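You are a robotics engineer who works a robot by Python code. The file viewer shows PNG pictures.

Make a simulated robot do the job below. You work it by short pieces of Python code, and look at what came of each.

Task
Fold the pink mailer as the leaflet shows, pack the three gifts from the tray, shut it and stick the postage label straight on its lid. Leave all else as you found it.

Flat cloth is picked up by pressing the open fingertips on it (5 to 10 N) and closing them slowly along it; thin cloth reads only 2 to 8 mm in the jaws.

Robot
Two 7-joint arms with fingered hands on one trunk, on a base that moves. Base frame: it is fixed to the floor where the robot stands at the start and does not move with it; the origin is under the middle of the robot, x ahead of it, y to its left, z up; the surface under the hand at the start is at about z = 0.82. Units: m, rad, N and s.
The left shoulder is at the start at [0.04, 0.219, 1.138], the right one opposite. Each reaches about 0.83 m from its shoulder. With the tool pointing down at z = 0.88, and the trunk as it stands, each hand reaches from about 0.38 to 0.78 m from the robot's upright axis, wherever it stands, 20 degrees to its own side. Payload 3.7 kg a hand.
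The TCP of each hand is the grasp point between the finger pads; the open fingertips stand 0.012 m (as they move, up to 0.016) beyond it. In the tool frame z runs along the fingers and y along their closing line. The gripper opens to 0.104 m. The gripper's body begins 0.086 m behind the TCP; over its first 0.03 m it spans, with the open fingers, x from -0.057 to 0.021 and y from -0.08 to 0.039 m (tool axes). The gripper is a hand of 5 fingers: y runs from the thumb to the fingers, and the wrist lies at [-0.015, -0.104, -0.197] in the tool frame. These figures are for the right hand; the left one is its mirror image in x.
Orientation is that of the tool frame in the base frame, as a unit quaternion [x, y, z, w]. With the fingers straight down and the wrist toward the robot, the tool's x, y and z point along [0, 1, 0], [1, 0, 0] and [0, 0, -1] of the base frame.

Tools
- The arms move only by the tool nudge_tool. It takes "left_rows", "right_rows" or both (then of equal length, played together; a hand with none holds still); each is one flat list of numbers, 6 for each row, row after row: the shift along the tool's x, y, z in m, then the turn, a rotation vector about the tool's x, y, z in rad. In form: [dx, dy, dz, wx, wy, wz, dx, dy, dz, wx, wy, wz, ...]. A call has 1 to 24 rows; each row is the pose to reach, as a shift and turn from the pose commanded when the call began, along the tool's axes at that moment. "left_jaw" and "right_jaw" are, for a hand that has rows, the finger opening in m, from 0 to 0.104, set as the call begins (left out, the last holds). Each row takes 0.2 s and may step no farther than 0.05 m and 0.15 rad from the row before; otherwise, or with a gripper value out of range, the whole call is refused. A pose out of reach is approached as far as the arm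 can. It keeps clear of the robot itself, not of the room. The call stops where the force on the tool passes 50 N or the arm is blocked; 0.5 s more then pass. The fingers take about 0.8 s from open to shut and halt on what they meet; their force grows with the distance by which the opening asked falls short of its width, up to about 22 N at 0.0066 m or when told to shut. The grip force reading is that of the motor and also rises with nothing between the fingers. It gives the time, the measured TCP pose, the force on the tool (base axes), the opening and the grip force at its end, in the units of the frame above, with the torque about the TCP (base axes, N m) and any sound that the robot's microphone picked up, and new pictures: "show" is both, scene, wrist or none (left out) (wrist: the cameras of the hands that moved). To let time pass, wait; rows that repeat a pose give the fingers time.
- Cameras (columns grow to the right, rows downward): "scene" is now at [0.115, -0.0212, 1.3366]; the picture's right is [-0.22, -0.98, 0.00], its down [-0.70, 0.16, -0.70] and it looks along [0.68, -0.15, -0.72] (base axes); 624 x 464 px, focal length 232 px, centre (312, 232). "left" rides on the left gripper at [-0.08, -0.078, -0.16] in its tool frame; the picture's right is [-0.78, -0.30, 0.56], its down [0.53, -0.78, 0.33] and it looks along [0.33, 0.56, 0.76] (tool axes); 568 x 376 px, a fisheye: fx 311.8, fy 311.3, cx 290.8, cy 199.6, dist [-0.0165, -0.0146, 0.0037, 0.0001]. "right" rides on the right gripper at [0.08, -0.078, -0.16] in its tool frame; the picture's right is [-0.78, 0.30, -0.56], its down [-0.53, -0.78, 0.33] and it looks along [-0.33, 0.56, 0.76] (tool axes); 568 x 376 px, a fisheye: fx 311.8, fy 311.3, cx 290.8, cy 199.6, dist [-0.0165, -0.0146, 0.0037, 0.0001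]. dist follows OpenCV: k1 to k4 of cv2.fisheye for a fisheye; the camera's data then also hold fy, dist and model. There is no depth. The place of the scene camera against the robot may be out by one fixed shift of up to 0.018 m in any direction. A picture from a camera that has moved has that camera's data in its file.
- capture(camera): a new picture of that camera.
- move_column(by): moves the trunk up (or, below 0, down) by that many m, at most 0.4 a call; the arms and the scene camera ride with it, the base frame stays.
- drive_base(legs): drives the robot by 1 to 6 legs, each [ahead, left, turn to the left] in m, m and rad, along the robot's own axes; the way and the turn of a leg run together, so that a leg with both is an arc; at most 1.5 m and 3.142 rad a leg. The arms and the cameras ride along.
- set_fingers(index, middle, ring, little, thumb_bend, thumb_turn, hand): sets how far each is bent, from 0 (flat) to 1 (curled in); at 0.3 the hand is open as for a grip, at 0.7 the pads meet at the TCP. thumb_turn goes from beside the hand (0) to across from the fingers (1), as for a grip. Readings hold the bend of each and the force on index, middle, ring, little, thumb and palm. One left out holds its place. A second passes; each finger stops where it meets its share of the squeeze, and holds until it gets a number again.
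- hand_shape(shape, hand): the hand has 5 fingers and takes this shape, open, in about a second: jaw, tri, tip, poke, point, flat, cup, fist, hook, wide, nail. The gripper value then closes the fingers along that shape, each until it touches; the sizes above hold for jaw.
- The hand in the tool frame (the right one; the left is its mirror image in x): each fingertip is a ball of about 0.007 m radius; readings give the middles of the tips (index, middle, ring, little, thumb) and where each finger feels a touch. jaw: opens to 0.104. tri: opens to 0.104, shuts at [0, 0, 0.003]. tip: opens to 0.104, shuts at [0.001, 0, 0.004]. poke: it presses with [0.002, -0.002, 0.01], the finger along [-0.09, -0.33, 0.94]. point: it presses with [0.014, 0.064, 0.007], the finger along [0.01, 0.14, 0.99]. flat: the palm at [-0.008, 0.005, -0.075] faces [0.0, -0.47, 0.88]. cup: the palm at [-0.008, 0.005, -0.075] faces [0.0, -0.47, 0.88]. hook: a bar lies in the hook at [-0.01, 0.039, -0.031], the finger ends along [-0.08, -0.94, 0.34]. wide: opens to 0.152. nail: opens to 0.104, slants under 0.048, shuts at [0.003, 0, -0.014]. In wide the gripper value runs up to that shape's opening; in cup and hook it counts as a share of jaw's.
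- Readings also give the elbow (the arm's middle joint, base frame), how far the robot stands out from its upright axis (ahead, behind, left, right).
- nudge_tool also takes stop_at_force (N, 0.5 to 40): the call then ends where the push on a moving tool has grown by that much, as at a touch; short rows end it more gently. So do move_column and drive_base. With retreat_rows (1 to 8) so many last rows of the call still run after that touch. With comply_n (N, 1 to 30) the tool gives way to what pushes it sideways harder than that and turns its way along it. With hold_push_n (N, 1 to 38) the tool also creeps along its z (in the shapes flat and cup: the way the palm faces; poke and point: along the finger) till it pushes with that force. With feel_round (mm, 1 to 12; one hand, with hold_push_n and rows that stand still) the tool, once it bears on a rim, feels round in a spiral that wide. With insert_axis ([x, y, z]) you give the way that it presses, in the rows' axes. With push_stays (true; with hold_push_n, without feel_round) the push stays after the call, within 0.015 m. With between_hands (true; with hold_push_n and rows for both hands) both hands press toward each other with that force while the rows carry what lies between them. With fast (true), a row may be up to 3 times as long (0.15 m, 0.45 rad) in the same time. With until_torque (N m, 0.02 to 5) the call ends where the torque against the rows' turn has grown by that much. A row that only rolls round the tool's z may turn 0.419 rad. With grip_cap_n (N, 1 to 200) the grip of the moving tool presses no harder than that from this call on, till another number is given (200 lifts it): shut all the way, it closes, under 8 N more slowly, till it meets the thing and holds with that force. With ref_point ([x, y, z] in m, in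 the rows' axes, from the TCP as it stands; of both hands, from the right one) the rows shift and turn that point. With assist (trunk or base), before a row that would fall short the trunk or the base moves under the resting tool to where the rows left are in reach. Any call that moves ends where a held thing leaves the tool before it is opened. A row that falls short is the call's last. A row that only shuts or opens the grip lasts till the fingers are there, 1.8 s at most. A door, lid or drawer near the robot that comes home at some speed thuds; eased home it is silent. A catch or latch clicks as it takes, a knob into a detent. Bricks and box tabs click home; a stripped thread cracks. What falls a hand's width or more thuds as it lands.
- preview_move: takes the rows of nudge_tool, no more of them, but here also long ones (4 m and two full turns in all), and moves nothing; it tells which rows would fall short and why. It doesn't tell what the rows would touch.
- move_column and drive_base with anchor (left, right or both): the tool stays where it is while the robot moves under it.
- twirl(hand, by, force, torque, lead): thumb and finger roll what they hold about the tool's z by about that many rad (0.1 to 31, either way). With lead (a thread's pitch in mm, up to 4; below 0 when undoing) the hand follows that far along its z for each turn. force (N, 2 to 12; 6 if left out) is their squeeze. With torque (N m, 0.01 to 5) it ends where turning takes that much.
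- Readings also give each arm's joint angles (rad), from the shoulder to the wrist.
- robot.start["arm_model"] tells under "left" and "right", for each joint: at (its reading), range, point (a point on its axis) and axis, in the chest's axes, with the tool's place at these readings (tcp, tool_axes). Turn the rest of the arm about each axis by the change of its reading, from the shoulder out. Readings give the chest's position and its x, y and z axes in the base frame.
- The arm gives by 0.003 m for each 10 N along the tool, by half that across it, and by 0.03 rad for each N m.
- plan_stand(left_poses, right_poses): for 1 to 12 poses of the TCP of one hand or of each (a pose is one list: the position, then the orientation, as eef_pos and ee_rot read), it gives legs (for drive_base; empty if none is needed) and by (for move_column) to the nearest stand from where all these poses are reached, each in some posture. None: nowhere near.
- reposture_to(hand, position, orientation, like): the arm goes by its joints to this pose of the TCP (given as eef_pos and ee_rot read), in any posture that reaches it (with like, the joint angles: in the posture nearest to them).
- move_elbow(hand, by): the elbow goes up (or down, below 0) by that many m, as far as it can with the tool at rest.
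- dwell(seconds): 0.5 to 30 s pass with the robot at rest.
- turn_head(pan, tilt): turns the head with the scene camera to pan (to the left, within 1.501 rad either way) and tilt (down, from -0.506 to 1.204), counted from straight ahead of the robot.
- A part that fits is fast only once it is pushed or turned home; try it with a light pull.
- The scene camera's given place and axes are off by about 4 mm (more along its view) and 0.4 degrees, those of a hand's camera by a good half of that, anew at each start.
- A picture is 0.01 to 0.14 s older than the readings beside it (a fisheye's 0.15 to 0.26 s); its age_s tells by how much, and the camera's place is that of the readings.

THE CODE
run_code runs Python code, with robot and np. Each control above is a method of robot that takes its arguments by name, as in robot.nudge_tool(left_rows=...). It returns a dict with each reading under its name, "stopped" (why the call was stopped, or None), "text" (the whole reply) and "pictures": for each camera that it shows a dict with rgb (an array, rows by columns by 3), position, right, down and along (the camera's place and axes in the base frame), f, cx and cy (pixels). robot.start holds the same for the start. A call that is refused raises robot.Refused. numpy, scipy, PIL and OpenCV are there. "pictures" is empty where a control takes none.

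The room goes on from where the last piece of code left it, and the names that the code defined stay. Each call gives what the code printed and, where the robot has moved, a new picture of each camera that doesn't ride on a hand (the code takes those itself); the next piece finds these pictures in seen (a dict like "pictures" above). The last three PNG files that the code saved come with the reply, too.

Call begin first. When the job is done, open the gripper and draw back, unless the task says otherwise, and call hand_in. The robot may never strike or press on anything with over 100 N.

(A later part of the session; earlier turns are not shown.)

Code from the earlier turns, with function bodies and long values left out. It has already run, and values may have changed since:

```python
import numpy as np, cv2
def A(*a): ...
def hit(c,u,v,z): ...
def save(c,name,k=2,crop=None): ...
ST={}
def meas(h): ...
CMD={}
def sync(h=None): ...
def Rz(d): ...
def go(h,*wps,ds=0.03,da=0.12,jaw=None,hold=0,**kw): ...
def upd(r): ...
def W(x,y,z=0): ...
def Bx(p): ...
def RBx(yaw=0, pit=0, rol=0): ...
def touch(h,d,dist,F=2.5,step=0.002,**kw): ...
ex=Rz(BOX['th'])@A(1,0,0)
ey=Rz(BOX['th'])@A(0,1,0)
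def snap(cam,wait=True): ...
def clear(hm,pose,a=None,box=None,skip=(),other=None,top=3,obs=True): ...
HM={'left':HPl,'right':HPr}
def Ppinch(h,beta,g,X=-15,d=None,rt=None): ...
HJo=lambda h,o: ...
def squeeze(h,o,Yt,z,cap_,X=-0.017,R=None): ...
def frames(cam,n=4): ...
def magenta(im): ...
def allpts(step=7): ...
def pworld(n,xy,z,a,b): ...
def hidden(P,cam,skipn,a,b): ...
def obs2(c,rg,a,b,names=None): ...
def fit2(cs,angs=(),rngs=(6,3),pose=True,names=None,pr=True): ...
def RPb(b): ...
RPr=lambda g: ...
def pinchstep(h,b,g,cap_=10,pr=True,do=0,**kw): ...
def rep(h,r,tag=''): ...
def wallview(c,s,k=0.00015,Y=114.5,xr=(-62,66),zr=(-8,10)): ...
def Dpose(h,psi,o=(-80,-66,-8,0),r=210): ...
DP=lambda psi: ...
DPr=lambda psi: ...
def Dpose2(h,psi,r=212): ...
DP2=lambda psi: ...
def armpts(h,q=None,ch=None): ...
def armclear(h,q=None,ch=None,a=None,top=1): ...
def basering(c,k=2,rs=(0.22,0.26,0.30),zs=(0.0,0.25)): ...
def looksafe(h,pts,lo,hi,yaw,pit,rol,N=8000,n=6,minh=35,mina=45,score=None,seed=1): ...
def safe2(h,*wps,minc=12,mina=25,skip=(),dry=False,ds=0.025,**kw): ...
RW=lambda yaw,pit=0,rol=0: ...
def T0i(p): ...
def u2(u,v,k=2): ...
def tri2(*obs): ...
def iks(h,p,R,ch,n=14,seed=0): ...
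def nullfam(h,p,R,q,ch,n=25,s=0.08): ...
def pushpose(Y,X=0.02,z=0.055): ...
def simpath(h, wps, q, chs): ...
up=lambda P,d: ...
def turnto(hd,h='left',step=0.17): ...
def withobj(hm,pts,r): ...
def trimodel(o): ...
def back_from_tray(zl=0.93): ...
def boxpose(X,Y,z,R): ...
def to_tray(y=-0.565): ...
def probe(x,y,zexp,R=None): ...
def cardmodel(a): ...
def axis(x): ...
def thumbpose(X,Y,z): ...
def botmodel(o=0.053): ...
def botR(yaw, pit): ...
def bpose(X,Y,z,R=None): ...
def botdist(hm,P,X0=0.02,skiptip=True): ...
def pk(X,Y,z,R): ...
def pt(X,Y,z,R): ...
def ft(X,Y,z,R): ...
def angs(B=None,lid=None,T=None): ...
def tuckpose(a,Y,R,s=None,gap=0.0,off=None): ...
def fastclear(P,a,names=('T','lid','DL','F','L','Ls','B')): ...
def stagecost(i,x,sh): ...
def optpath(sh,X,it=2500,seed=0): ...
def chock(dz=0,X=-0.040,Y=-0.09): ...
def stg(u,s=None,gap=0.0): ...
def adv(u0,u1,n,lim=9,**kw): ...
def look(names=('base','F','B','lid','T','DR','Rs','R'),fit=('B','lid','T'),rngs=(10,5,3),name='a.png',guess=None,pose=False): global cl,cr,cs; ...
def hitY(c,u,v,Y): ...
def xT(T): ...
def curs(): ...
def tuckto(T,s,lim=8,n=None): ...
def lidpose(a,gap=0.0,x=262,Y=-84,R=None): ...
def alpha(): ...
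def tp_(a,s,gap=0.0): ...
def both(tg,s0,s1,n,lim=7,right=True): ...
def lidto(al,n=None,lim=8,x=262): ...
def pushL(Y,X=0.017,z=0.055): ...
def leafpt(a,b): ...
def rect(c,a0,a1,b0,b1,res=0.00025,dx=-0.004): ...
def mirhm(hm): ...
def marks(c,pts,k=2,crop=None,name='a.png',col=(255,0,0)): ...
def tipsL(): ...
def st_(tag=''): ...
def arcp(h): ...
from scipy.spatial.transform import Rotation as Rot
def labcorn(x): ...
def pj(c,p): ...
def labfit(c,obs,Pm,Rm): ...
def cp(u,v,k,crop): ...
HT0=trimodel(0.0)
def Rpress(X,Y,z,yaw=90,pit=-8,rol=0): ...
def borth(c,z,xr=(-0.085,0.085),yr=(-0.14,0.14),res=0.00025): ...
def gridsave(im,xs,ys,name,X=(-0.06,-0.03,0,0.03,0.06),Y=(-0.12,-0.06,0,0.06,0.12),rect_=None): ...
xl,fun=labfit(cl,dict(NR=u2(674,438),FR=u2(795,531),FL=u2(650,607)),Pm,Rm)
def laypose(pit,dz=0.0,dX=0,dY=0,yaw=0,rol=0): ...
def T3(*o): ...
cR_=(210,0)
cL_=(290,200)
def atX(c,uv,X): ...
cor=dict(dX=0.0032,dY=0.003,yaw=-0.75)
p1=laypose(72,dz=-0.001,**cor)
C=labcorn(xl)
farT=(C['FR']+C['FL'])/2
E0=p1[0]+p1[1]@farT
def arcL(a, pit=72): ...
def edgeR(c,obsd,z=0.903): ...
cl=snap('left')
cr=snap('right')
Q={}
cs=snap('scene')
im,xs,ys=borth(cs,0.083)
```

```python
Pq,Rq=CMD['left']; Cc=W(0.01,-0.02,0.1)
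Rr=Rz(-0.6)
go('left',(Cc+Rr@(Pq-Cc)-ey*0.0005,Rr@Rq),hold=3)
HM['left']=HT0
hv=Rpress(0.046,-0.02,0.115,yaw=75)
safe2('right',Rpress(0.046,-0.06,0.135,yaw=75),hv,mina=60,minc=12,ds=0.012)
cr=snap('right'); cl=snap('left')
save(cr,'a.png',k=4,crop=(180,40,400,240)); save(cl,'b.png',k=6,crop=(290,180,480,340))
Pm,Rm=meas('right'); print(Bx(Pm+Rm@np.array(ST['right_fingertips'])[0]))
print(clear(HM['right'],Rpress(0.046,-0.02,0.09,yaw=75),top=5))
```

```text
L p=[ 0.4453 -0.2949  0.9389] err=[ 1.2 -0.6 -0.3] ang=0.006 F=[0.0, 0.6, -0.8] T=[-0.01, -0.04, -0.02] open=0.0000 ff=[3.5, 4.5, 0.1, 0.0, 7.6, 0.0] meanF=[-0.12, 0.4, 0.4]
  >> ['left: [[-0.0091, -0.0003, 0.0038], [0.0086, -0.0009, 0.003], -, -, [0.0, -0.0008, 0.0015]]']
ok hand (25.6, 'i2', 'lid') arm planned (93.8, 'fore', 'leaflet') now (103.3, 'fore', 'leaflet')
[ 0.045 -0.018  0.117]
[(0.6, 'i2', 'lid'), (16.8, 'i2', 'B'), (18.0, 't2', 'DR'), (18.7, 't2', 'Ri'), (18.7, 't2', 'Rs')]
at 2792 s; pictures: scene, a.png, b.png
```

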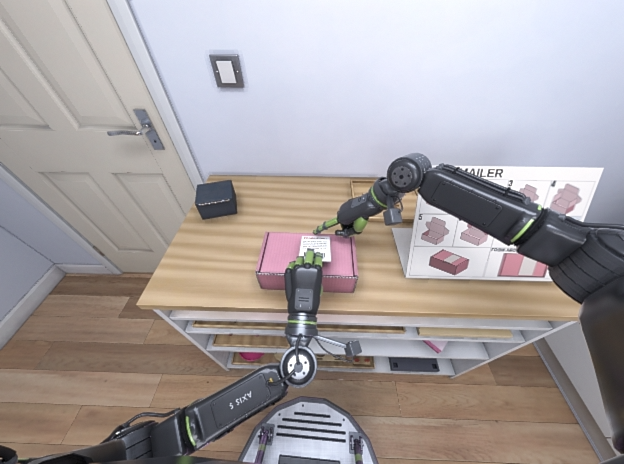

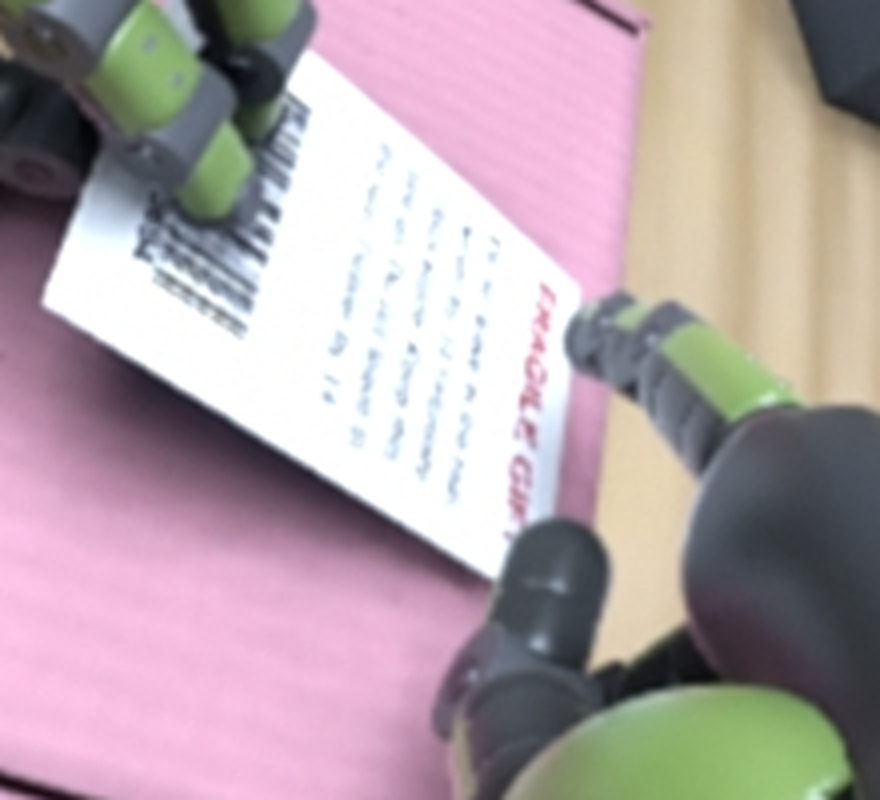

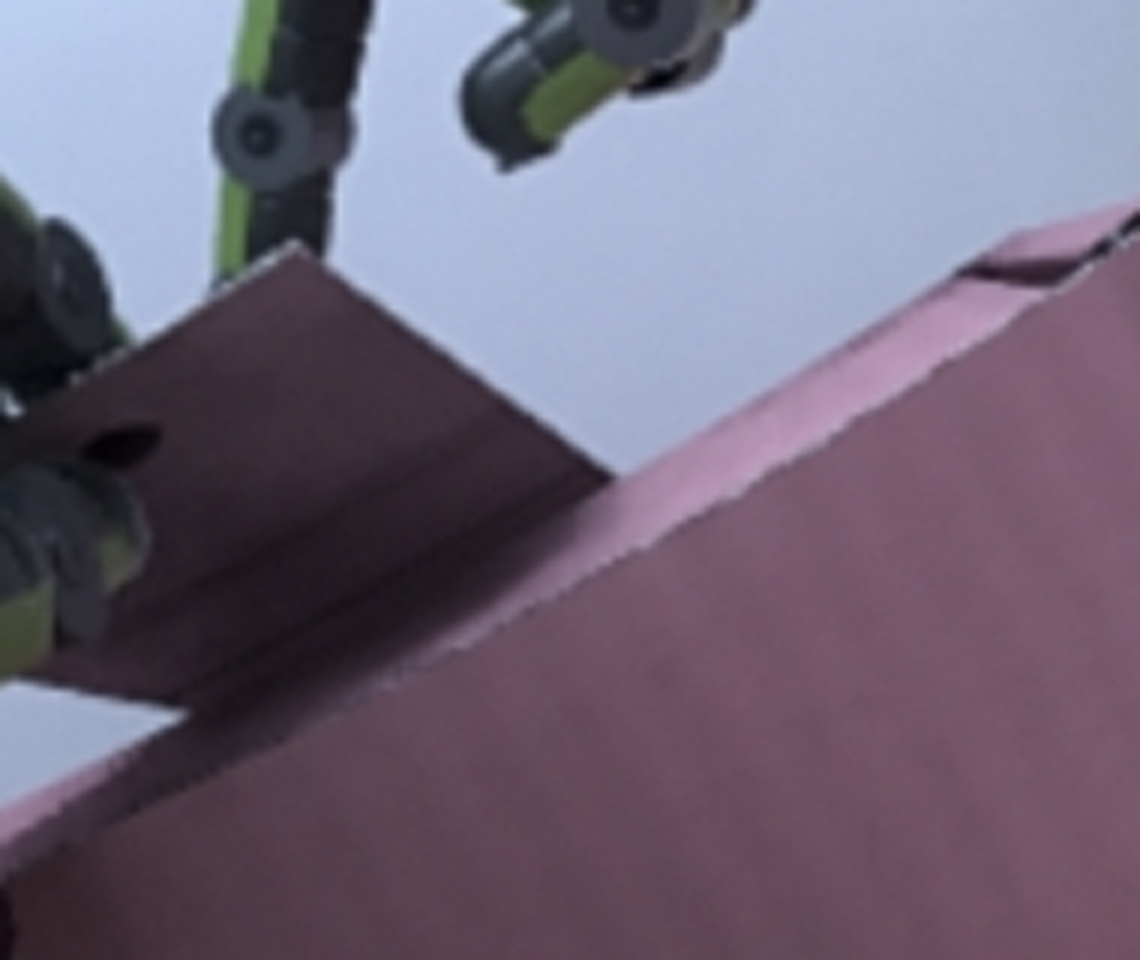

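```python
def rt():
    Pm,Rm=meas('right'); return np.round(Bx(Pm+Rm@np.array(ST['right_fingertips'])[0])*1000,1)
go('right',Rpress(0.047,-0.021,0.101,yaw=75),ds=0.004,quiet=True)
touch('right',A(0,0,-1),0.016,F=2.5,step=0.001)
print(rt())
go('right',CMD['right'],hold=4); print(rt())
go('left',CMD['left'],hold=3); st_()
cr=snap('right'); cl=snap('left')
save(cr,'a.png',k=4,crop=(180,40,400,240)); save(cl,'b.png',k=6,crop=(290,180,480,340))
```

```text
R p=[ 0.5161 -0.3935  0.9032] err=[ 2.1 -0.4  6.6] ang=0.007 F=[0.6, -1.0, 0.0] T=[0.07, 0.02, -0.02] open=0.0471 ff=[0.3, 0.0, 0.0, 0.0, 0.0, 0.1]
  >> ['left: [[-0.0094, -0.001, 0.0034], [0.0087, -0.0007, 0.003], -, -, [0.0, -0.0027, 0.0029]]', 'stopped in row 14 (right hand): FORCEhe tool got']
[ 49.6 -19.2  95.4]
R p=[ 0.5168 -0.3935  0.9047] err=[0.7 0.  1.5] ang=0.000 F=[0.1, 1.7, 2.3] T=[0.19, -0.03, -0.02] open=0.0459 ff=[1.9, 0.0, 0.1, 0.1, 0.1, 0.0] meanF=[0.24, 0.17, 0.69]
  >> ['left: [[-0.0094, -0.0012, 0.0038], [0.0084, -0.0015, 0.0033], -, -, [0.0001, -0.0023, 0.0014]]', 'right: [[0.0131, 0.0961, -0.0193], -, -, -, -]']
[ 49.8 -21.4  93.5]
L p=[ 0.4447 -0.2924  0.9399] err=[0.6 1.9 0.7] ang=0.006 F=[0.4, 0.3, 0.9] T=[0.01, -0.03, 0.0] open=0.0000 ff=[3.5, 4.0, 0.0, 0.0, 7.6, 0.0] meanF=[-0.01, -0.17, -0.01]
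  >> ['left: [[-0.0092, -0.001, 0.0035], [0.0093, -0.0003, 0.0032], -, -, [0.0007, -0.0019, 0.0025]]', 'right: [[0.0127, 0.0977, -0.0191], -, -, -, -]']
 F [-0.01, -0.17, -0.01] T [0.01, -0.03, 0.0] open 0.0 ff [3.5, 4.0, 0.0, 0.0, 7.6, 0.0] touch [[-0.0092, -0.001, 0.0035], [0.0093, -0.0003, 0.0032], None, None, [0.0007, -0.0019, 0.0025]]
at 2801 s; pictures: scene, a.png, b.png
```

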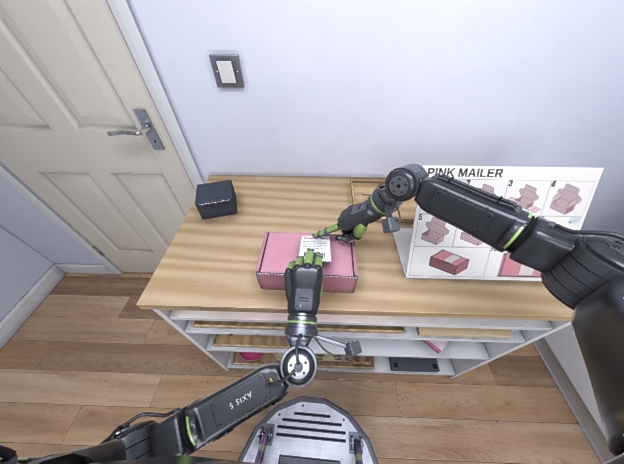

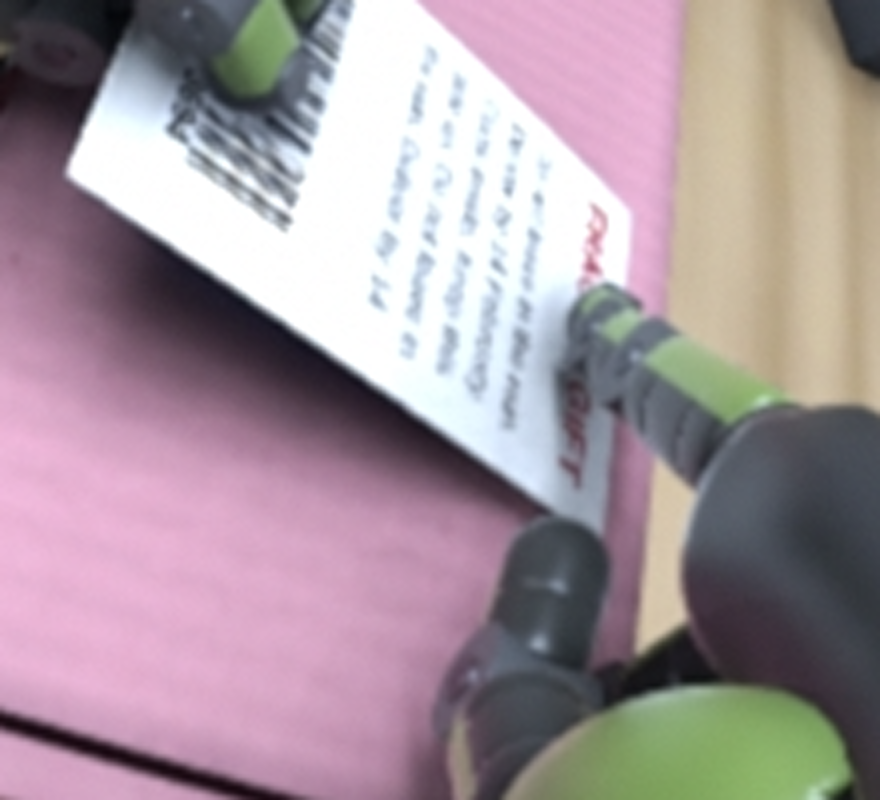

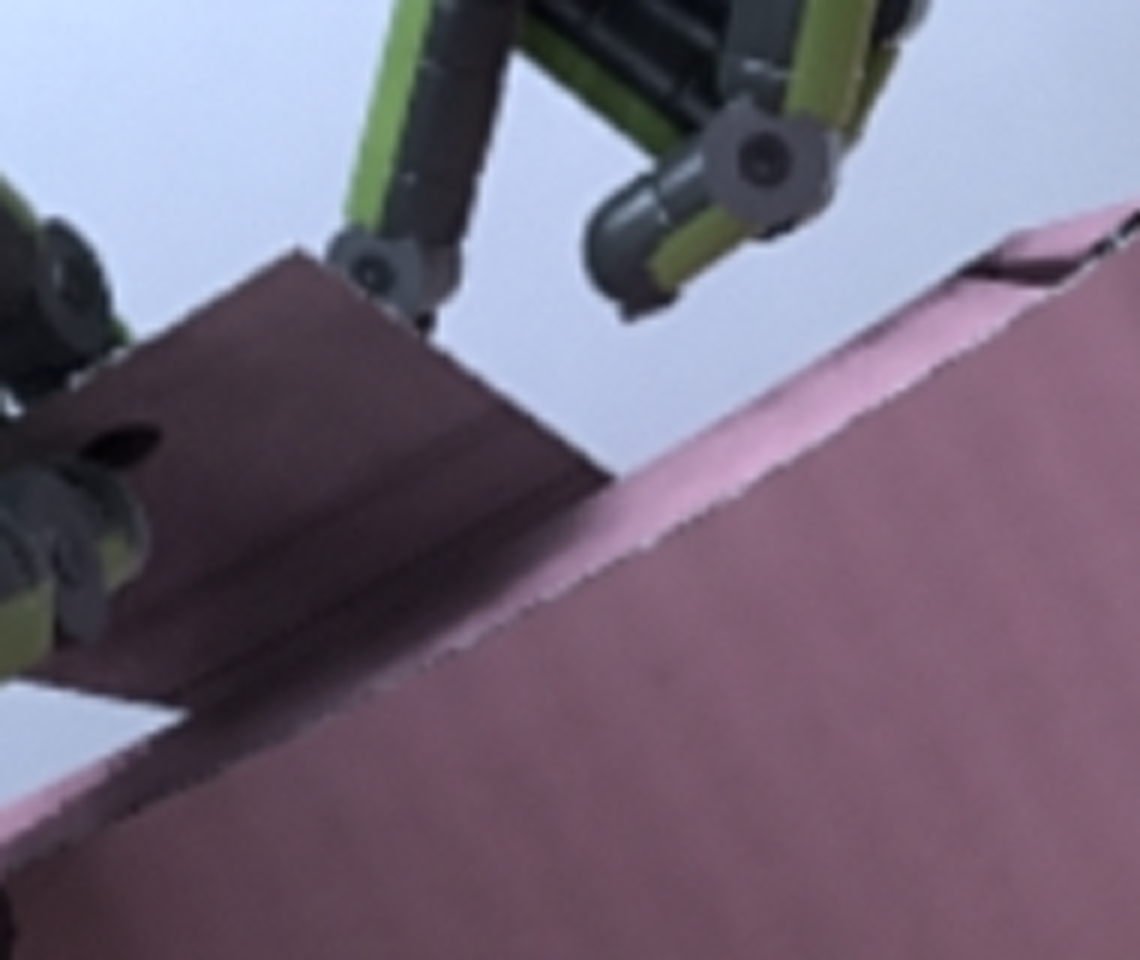

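```python
Rr_=CMD['right'][1]; ax=list(Rr_.T@A(0,0,-1))
go('right',CMD['right'],hold=8,hold_push_n=3,insert_axis=ax,push_stays=True)
print(rt(),ST['left_bend'])
r=robot.set_fingers(index=0.57,middle=0.57,hand='left'); upd(r)
print(ST['left_bend'],ST['left_finger forces'],ST['left_fingertips'],ST['right_finger forces'],rt())
cr=snap('right'); cl=snap('left')
save(cr,'a.png',k=4,crop=(180,10,400,240)); save(cl,'b.png',k=6,crop=(270,180,460,340))
```

```text
R p=[ 0.5175 -0.3927  0.9026] err=[ 1.4  0.8 -0.6] ang=0.008 F=[1.2, 1.0, 3.5] T=[0.35, -0.03, -0.05] open=0.0453 ff=[4.0, 0.0, 0.0, 0.0, 0.1, 0.1] meanF=[0.51, 0.8, 2.96]
  >> ['left: [[-0.0084, -0.0014, 0.0043], [0.0091, -0.0012, 0.0024], -, -, [0.0003, -0.0025, 0.0023]]', 'right: [[0.0126, 0.0959, -0.0184], -, -, -, -]']
[ 50.4 -20.7  92.7] [0.71, 0.71, 1.0, 1.0, 0.69, 1.0]
[0.63, 0.63, 1.0, 1.0, 0.69, 1.0] [0.0, 0.1, 0.0, 0.1, 0.5, 0.1] [[-0.0087, 0.012, 0.0062], [0.0078, 0.0156, 0.0039], [0.0246, -0.0041, -0.0643], [0.0377, -0.0051, -0.0696], [0.0, -0.0084, 0.0031]] [3.7, 0.0, 0.0, 0.1, 0.0, 0.0] [ 50.7 -20.8  91.6]
at 2805 s; pictures: scene, a.png, b.png
```

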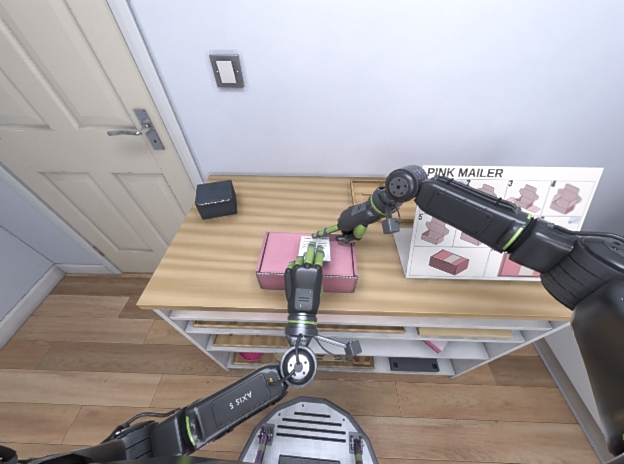

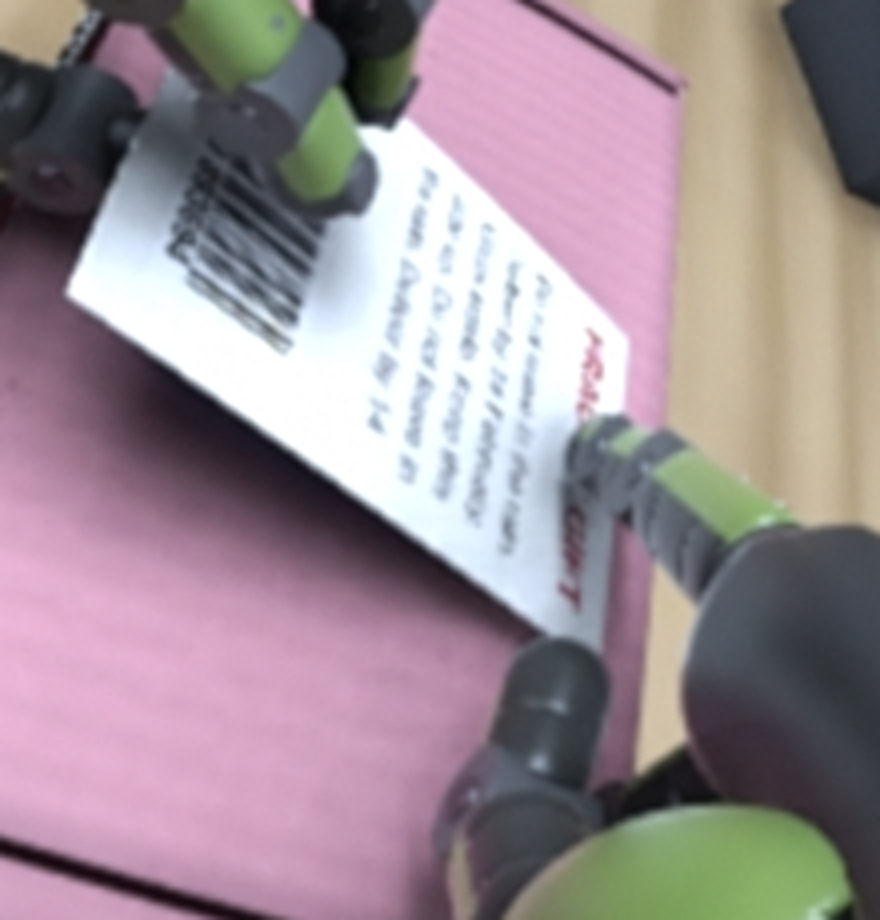

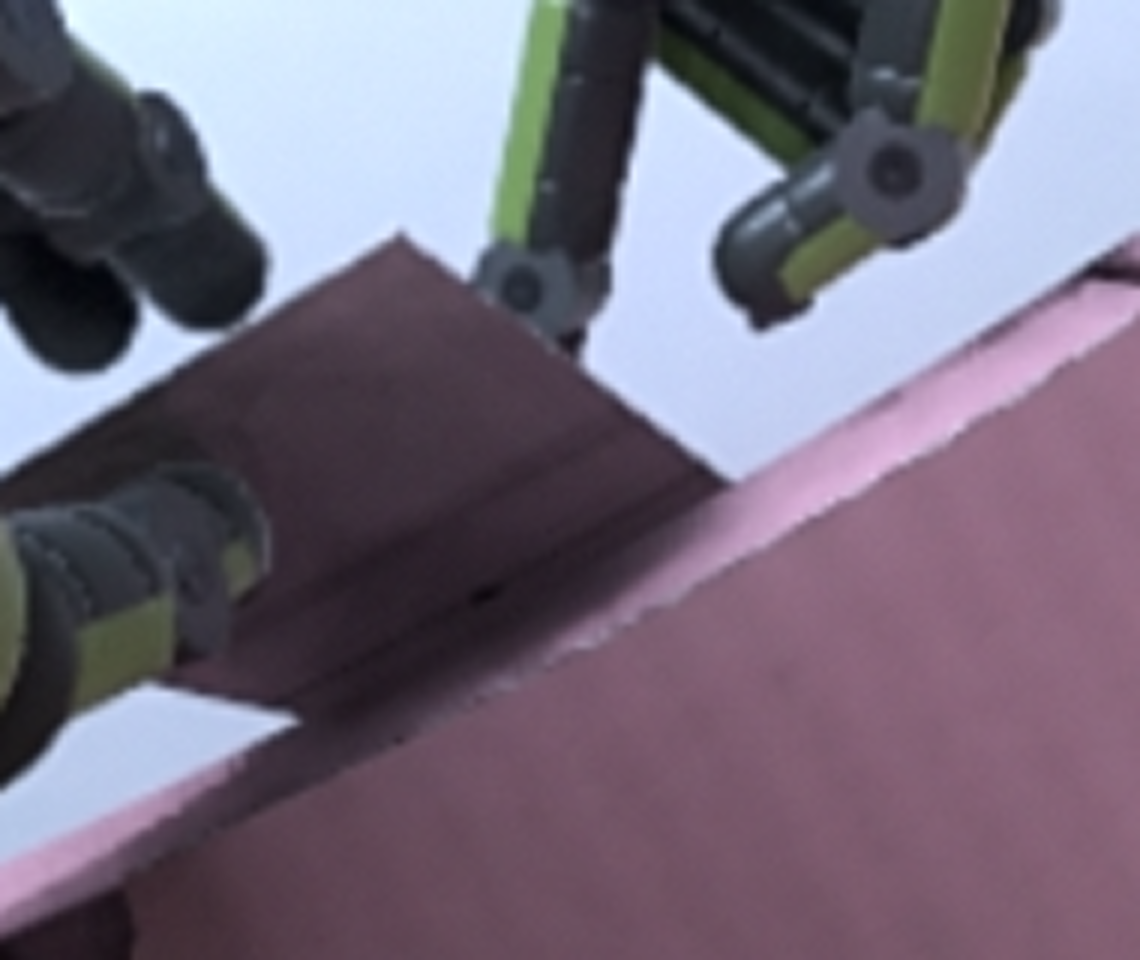

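```python
Pq,Rq=CMD['left']
steps=[(-0.008,-0.004),(-0.016,-0.007),(-0.026,-0.009),(-0.04,-0.009)]
wp=[(Pq+ex*a+A(0,0,b),Rq) for a,b in steps]
for w in wp: print(np.round(Bx(w[0])*1000,1),clear(HT0,w,top=2))
go('left',wp[0],ds=0.001,hold=2,stop_at_force=2.5); print(rt(),ST['right_finger forces'])
cr=snap('right'); cl=snap('left')
save(cr,'a.png',k=4,crop=(180,10,400,240)); save(cl,'b.png',k=6,crop=(270,180,460,340))
```

```text
[-43.2 -19.  113.2] [(4.8, 't2', 'F'), (5.0, 't2', 'lid')]
[-51.2 -19.  110.2] [(2.9, 't2', 'F'), (4.1, 't2', 'lid')]
[-61.2 -19.  108.2] [(3.4, 't2', 'F'), (7.3, 't3', 'lid')]
[-75.2 -19.  108.2] [(9.8, 't3', 'F'), (13.5, 't3', 'lid')]
L p=[ 0.4362 -0.2936  0.9357] err=[0.1 0.9 0.5] ang=0.006 F=[0.4, -0.5, -0.2] T=[0.03, 0.0, -0.03] open=0.0222 ff=[0.0, 0.1, 0.0, 0.1, 0.0, 0.0] meanF=[-0.01, -0.15, -0.13]
[ 49.6 -14.9  90.9] [0.3, 0.1, 0.0, 0.0, 0.0, 0.0]
at 2809 s; pictures: scene, a.png, b.png
```

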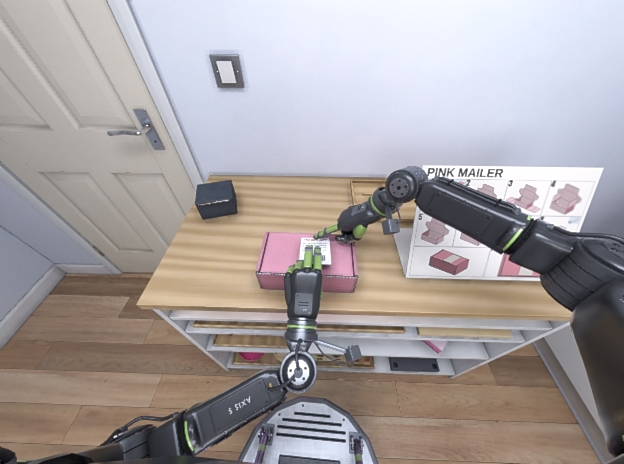

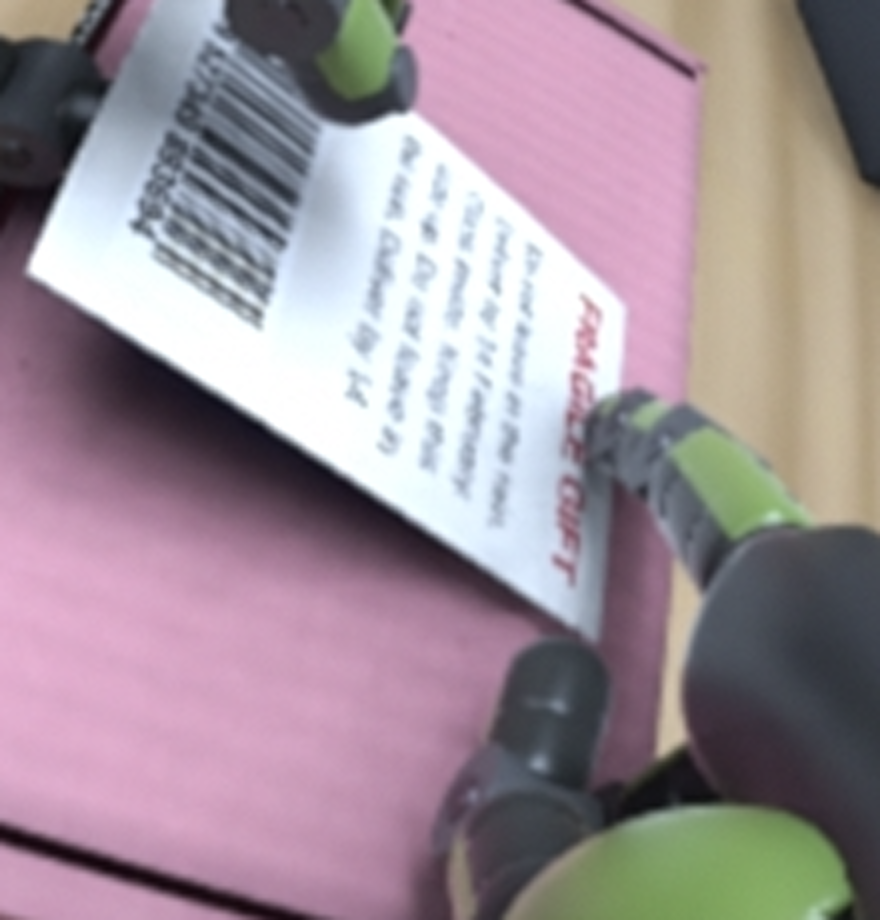

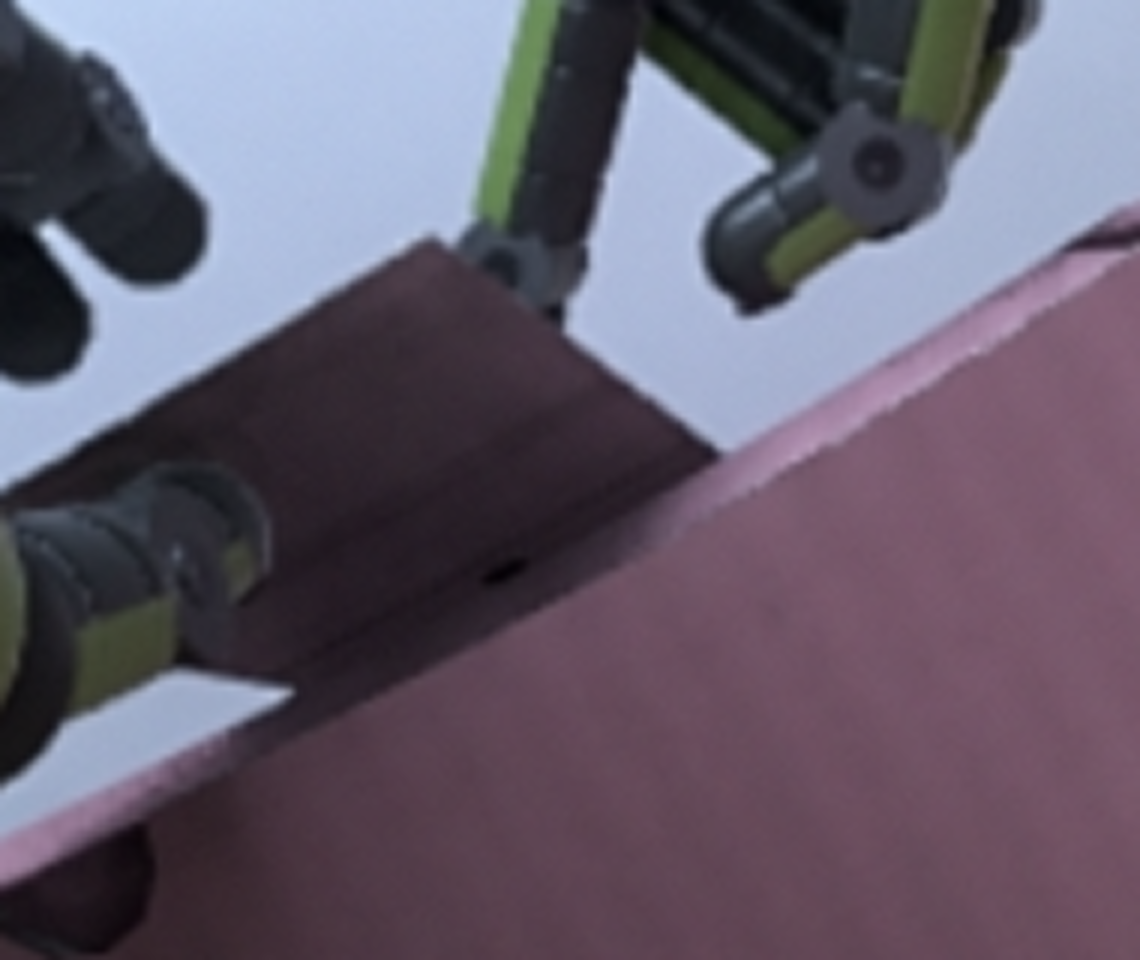

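```python
r=robot.dwell(seconds=1); upd(r); print(r['text'][:1500])
print(rt())
cr=snap('right'); cl=snap('left'); cs=snap('scene')
im,xs,ys=borth(cr,0.082); gridsave(im,xs,ys,'a.png')
im,xs,ys=borth(cs,0.083); gridsave(im,xs,ys,'b.png')
save(cl,'c.png',k=6,crop=(270,180,460,340))
```

```text
t: 2809.8
left_eef_pos: [0.436, -0.2935, 0.9358]
left_ee_rot: [0.571, 0.573, 0.417, 0.414]
left_contact_force: [0.5, 0.6, 0.3]
left_mean force: [0.08, 0.21, -0.23]
left_torque: [-0.01, 0.0, 0.02]
left_opening: 0.0222
left_grasp_force: 0.1
left_shape: fingers
left_bend: [0.52, 0.56, 1.0, 1.0, 0.69, 1.0]
left_finger forces: [0.1, 0.0, 0.0, 0.0, 0.3, 0.0]
left_fingertips: [[-0.0077, 0.0292, 0.0064], [0.011, 0.0249, 0.0036], [0.0246, -0.0041, -0.0643], [0.0377, -0.0051, -0.0696], [-0.0002, -0.008, 0.0038]]
left_joint angles: [0.051, 0.237, -1.014, 1.864, -1.719, -1.042, 1.63]
left_elbow: [0.0646, -0.0249, 0.8852]
right_eef_pos: [0.5163, -0.394, 0.8994]
right_ee_rot: [0.118, 0.991, -0.064, -0.008]
right_contact_force: [-0.1, 0.4, 4.1]
right_mean force: [0.82, -0.05, 3.11]
right_still pressing with: 3
right_torque: [0.42, -0.06, 0.02]
right_opening: 0.0464
right_grasp_force: 1.8
right_shape: fingers
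right_bend: [0.0, 1.0, 1.0, 1.0, 1.0, 0.93]
right_finger forces: [3.5, 0.0, 0.0, 0.0, 0.1, 0.0]
right_fingertips: [[0.0107, 0.0979, -0.0265], [-0.0093, -0.0071, -0.0583], [-0.0246, -0.0102, -0.063], [-0.0367, -0.0103, -0.0675], [0.0111, 0.0367, -0.034]]
right_touch: [[0.0117, 0.0978, -0.0209], -, -, -, -]
right_joint angles: [1.274, 0.571, -1.388, 1.445, 1.58, -1.107, -0.545]
right_elbow: [0.3029, -0.6806, 1.1172]
trunk travel left (down, up): [-0.432, 0.04]
robot x, y, heading: [-0.0039, -0.3033, -0.006]
stands out: [0.587, 0.321, 0.344, 0.447]
chest position: [0.0, -0.3047, 1.1941]
ch
[ 50.1 -20.4  91.1]
at 2811 s; pictures: scene, a.png, b.png, c.png
```

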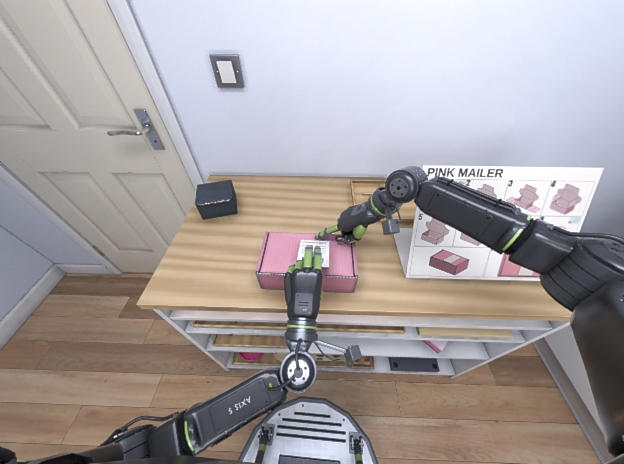

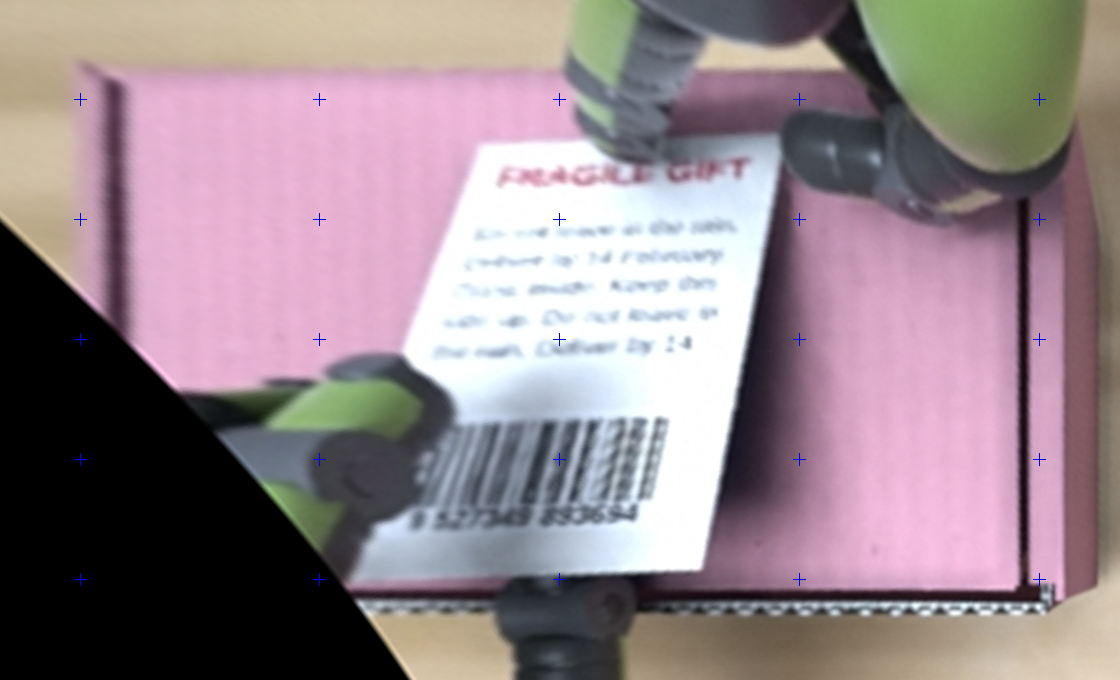

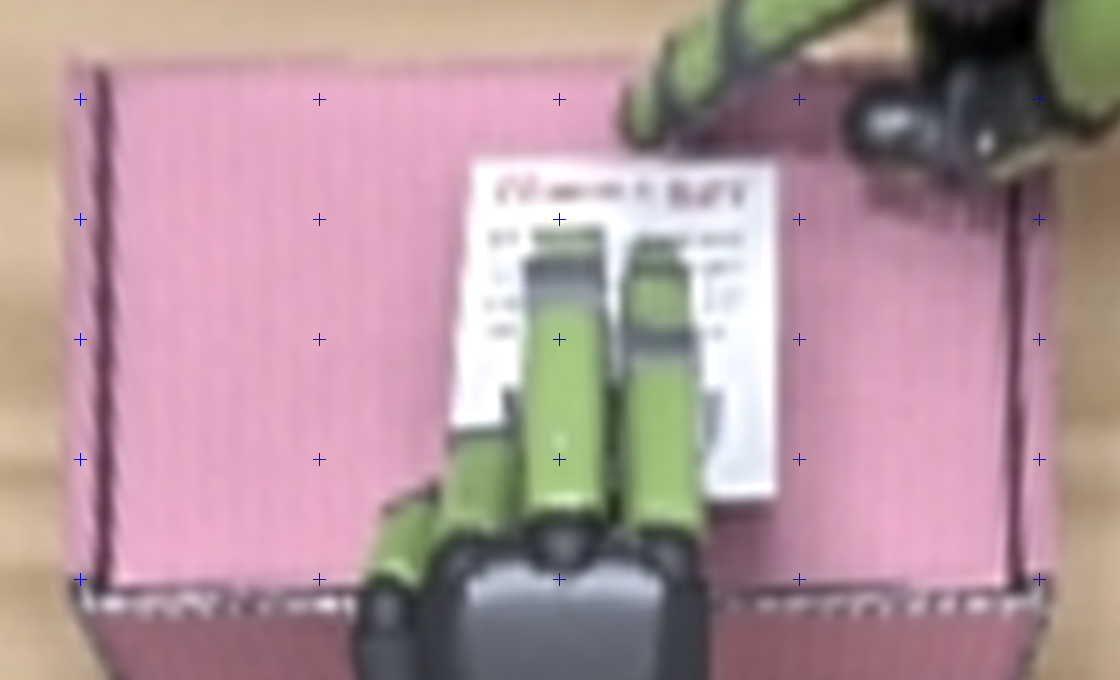

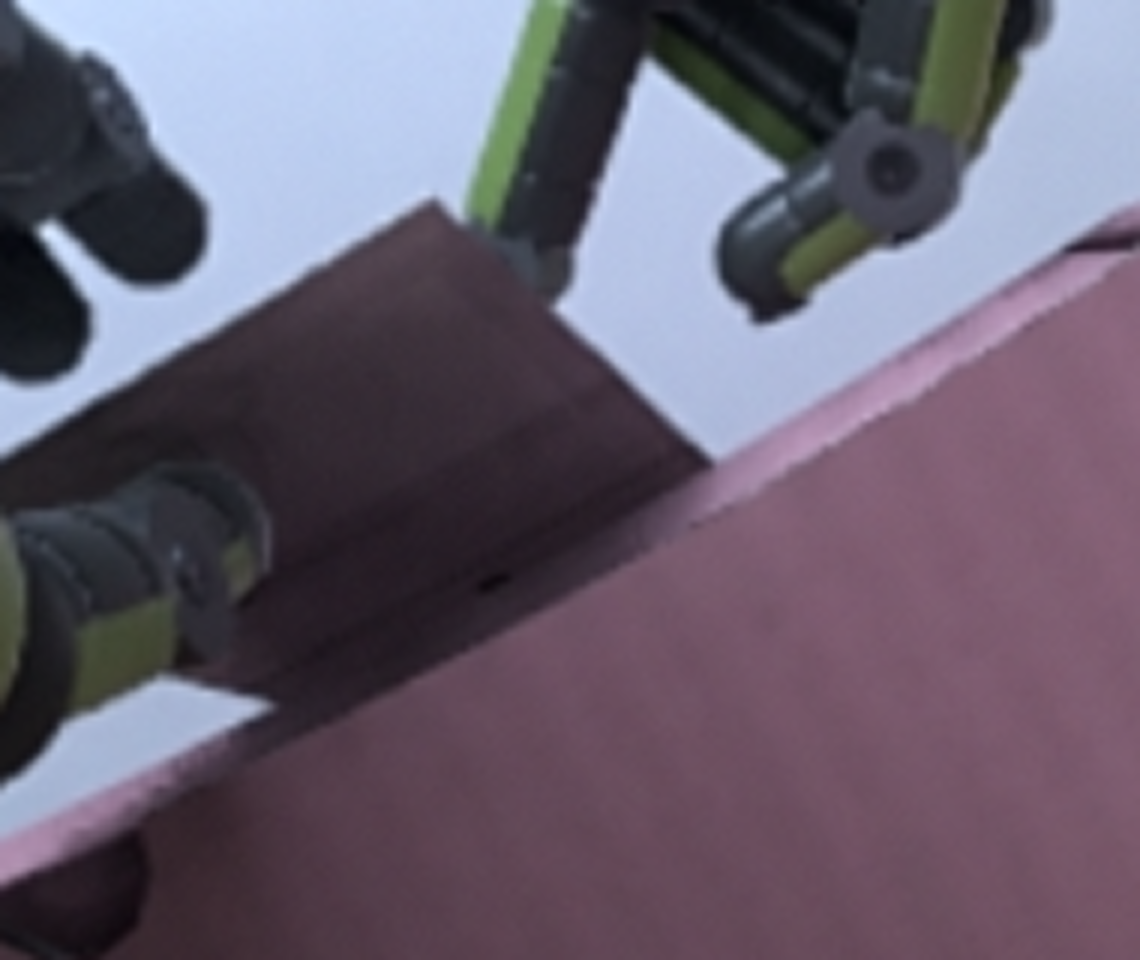

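```python
go('left',CMD['left'],jaw=0.0,hold=8,grip_cap_n=10); st_()
print(ST['left_shape'],ST['left_fingertips'])
sync('right') if False else None
Pm,Rm=meas('right'); print(CMD['right'][0],Pm)
go('right',Rpress(0.05,-0.022,0.105,yaw=75),ds=0.004)
go('right',Rpress(0.05,-0.06,0.135,yaw=75),ds=0.015)
cr=snap('right'); cl=snap('left'); cs=snap('scene')
save(cr,'a.png',k=5,crop=(170,10,370,210)); save(cl,'b.png',k=6,crop=(270,180,460,340))
im,xs,ys=borth(cr,0.082); gridsave(im,xs,ys,'c.png')
```

```text
L p=[ 0.4381 -0.2931  0.9351] err=[ 2.   1.4 -0.1] ang=0.006 F=[0.6, 0.3, 0.3] T=[-0.01, 0.01, -0.01] open=0.0001 ff=[6.8, 3.6, 0.1, 0.0, 10.2, 0.0] meanF=[-0.45, 0.1, 0.08]
  >> ['left: [[-0.008, -0.0014, 0.0051], [0.0102, 0.0034, 0.0041], -, -, [-0.0011, 0.0003, 0.0032]]', 'right: [[0.008, 0.0968, -0.0194], -, -, -, -]']
 F [-0.45, 0.1, 0.08] T [-0.01, 0.01, -0.01] open 0.0001 ff [6.8, 3.6, 0.1, 0.0, 10.2, 0.0] touch [[-0.008, -0.0014, 0.0051], [0.0102, 0.0034, 0.0041], None, None, [-0.0011, 0.0003, 0.0032]]
tri [[-0.0088, 0.0031, 0.0051], [0.0086, 0.0078, 0.0034], [0.024, -0.0071, -0.0631], [0.0364, -0.0078, -0.0679], [-0.0003, -0.0042, 0.003]]
[ 0.5175 -0.3927  0.9026] [ 0.5143 -0.3923  0.8972]
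R p=[ 0.5149 -0.396   0.9104] err=[-2.1 -1.9 -6.2] ang=0.014 F=[-0.3, 0.1, 0.3] T=[0.02, -0.02, 0.0] open=0.0462 ff=[0.1, 0.0, 0.0, 0.0, 0.0, 0.0]
  >> ['left: [[-0.0083, -0.0012, 0.0049], [0.0094, 0.0019, 0.0035], -, -, [-0.0009, -0.0002, 0.0034]]']
R p=[ 0.5159 -0.4331  0.9414] err=[-2.  -1.1 -5.2] ang=0.011 F=[-0.4, 0.2, 0.3] T=[0.01, 0.02, 0.01] open=0.0456 ff=[0.0, 0.0, 0.0, 0.1, 0.1, 0.0]
  >> ['left: [[-0.0087, -0.0003, 0.0045], [0.0097, 0.0019, 0.0047], -, -, [0.0, 0.0001, 0.0032]]']
at 2818 s; pictures: scene, a.png, b.png, c.png
```

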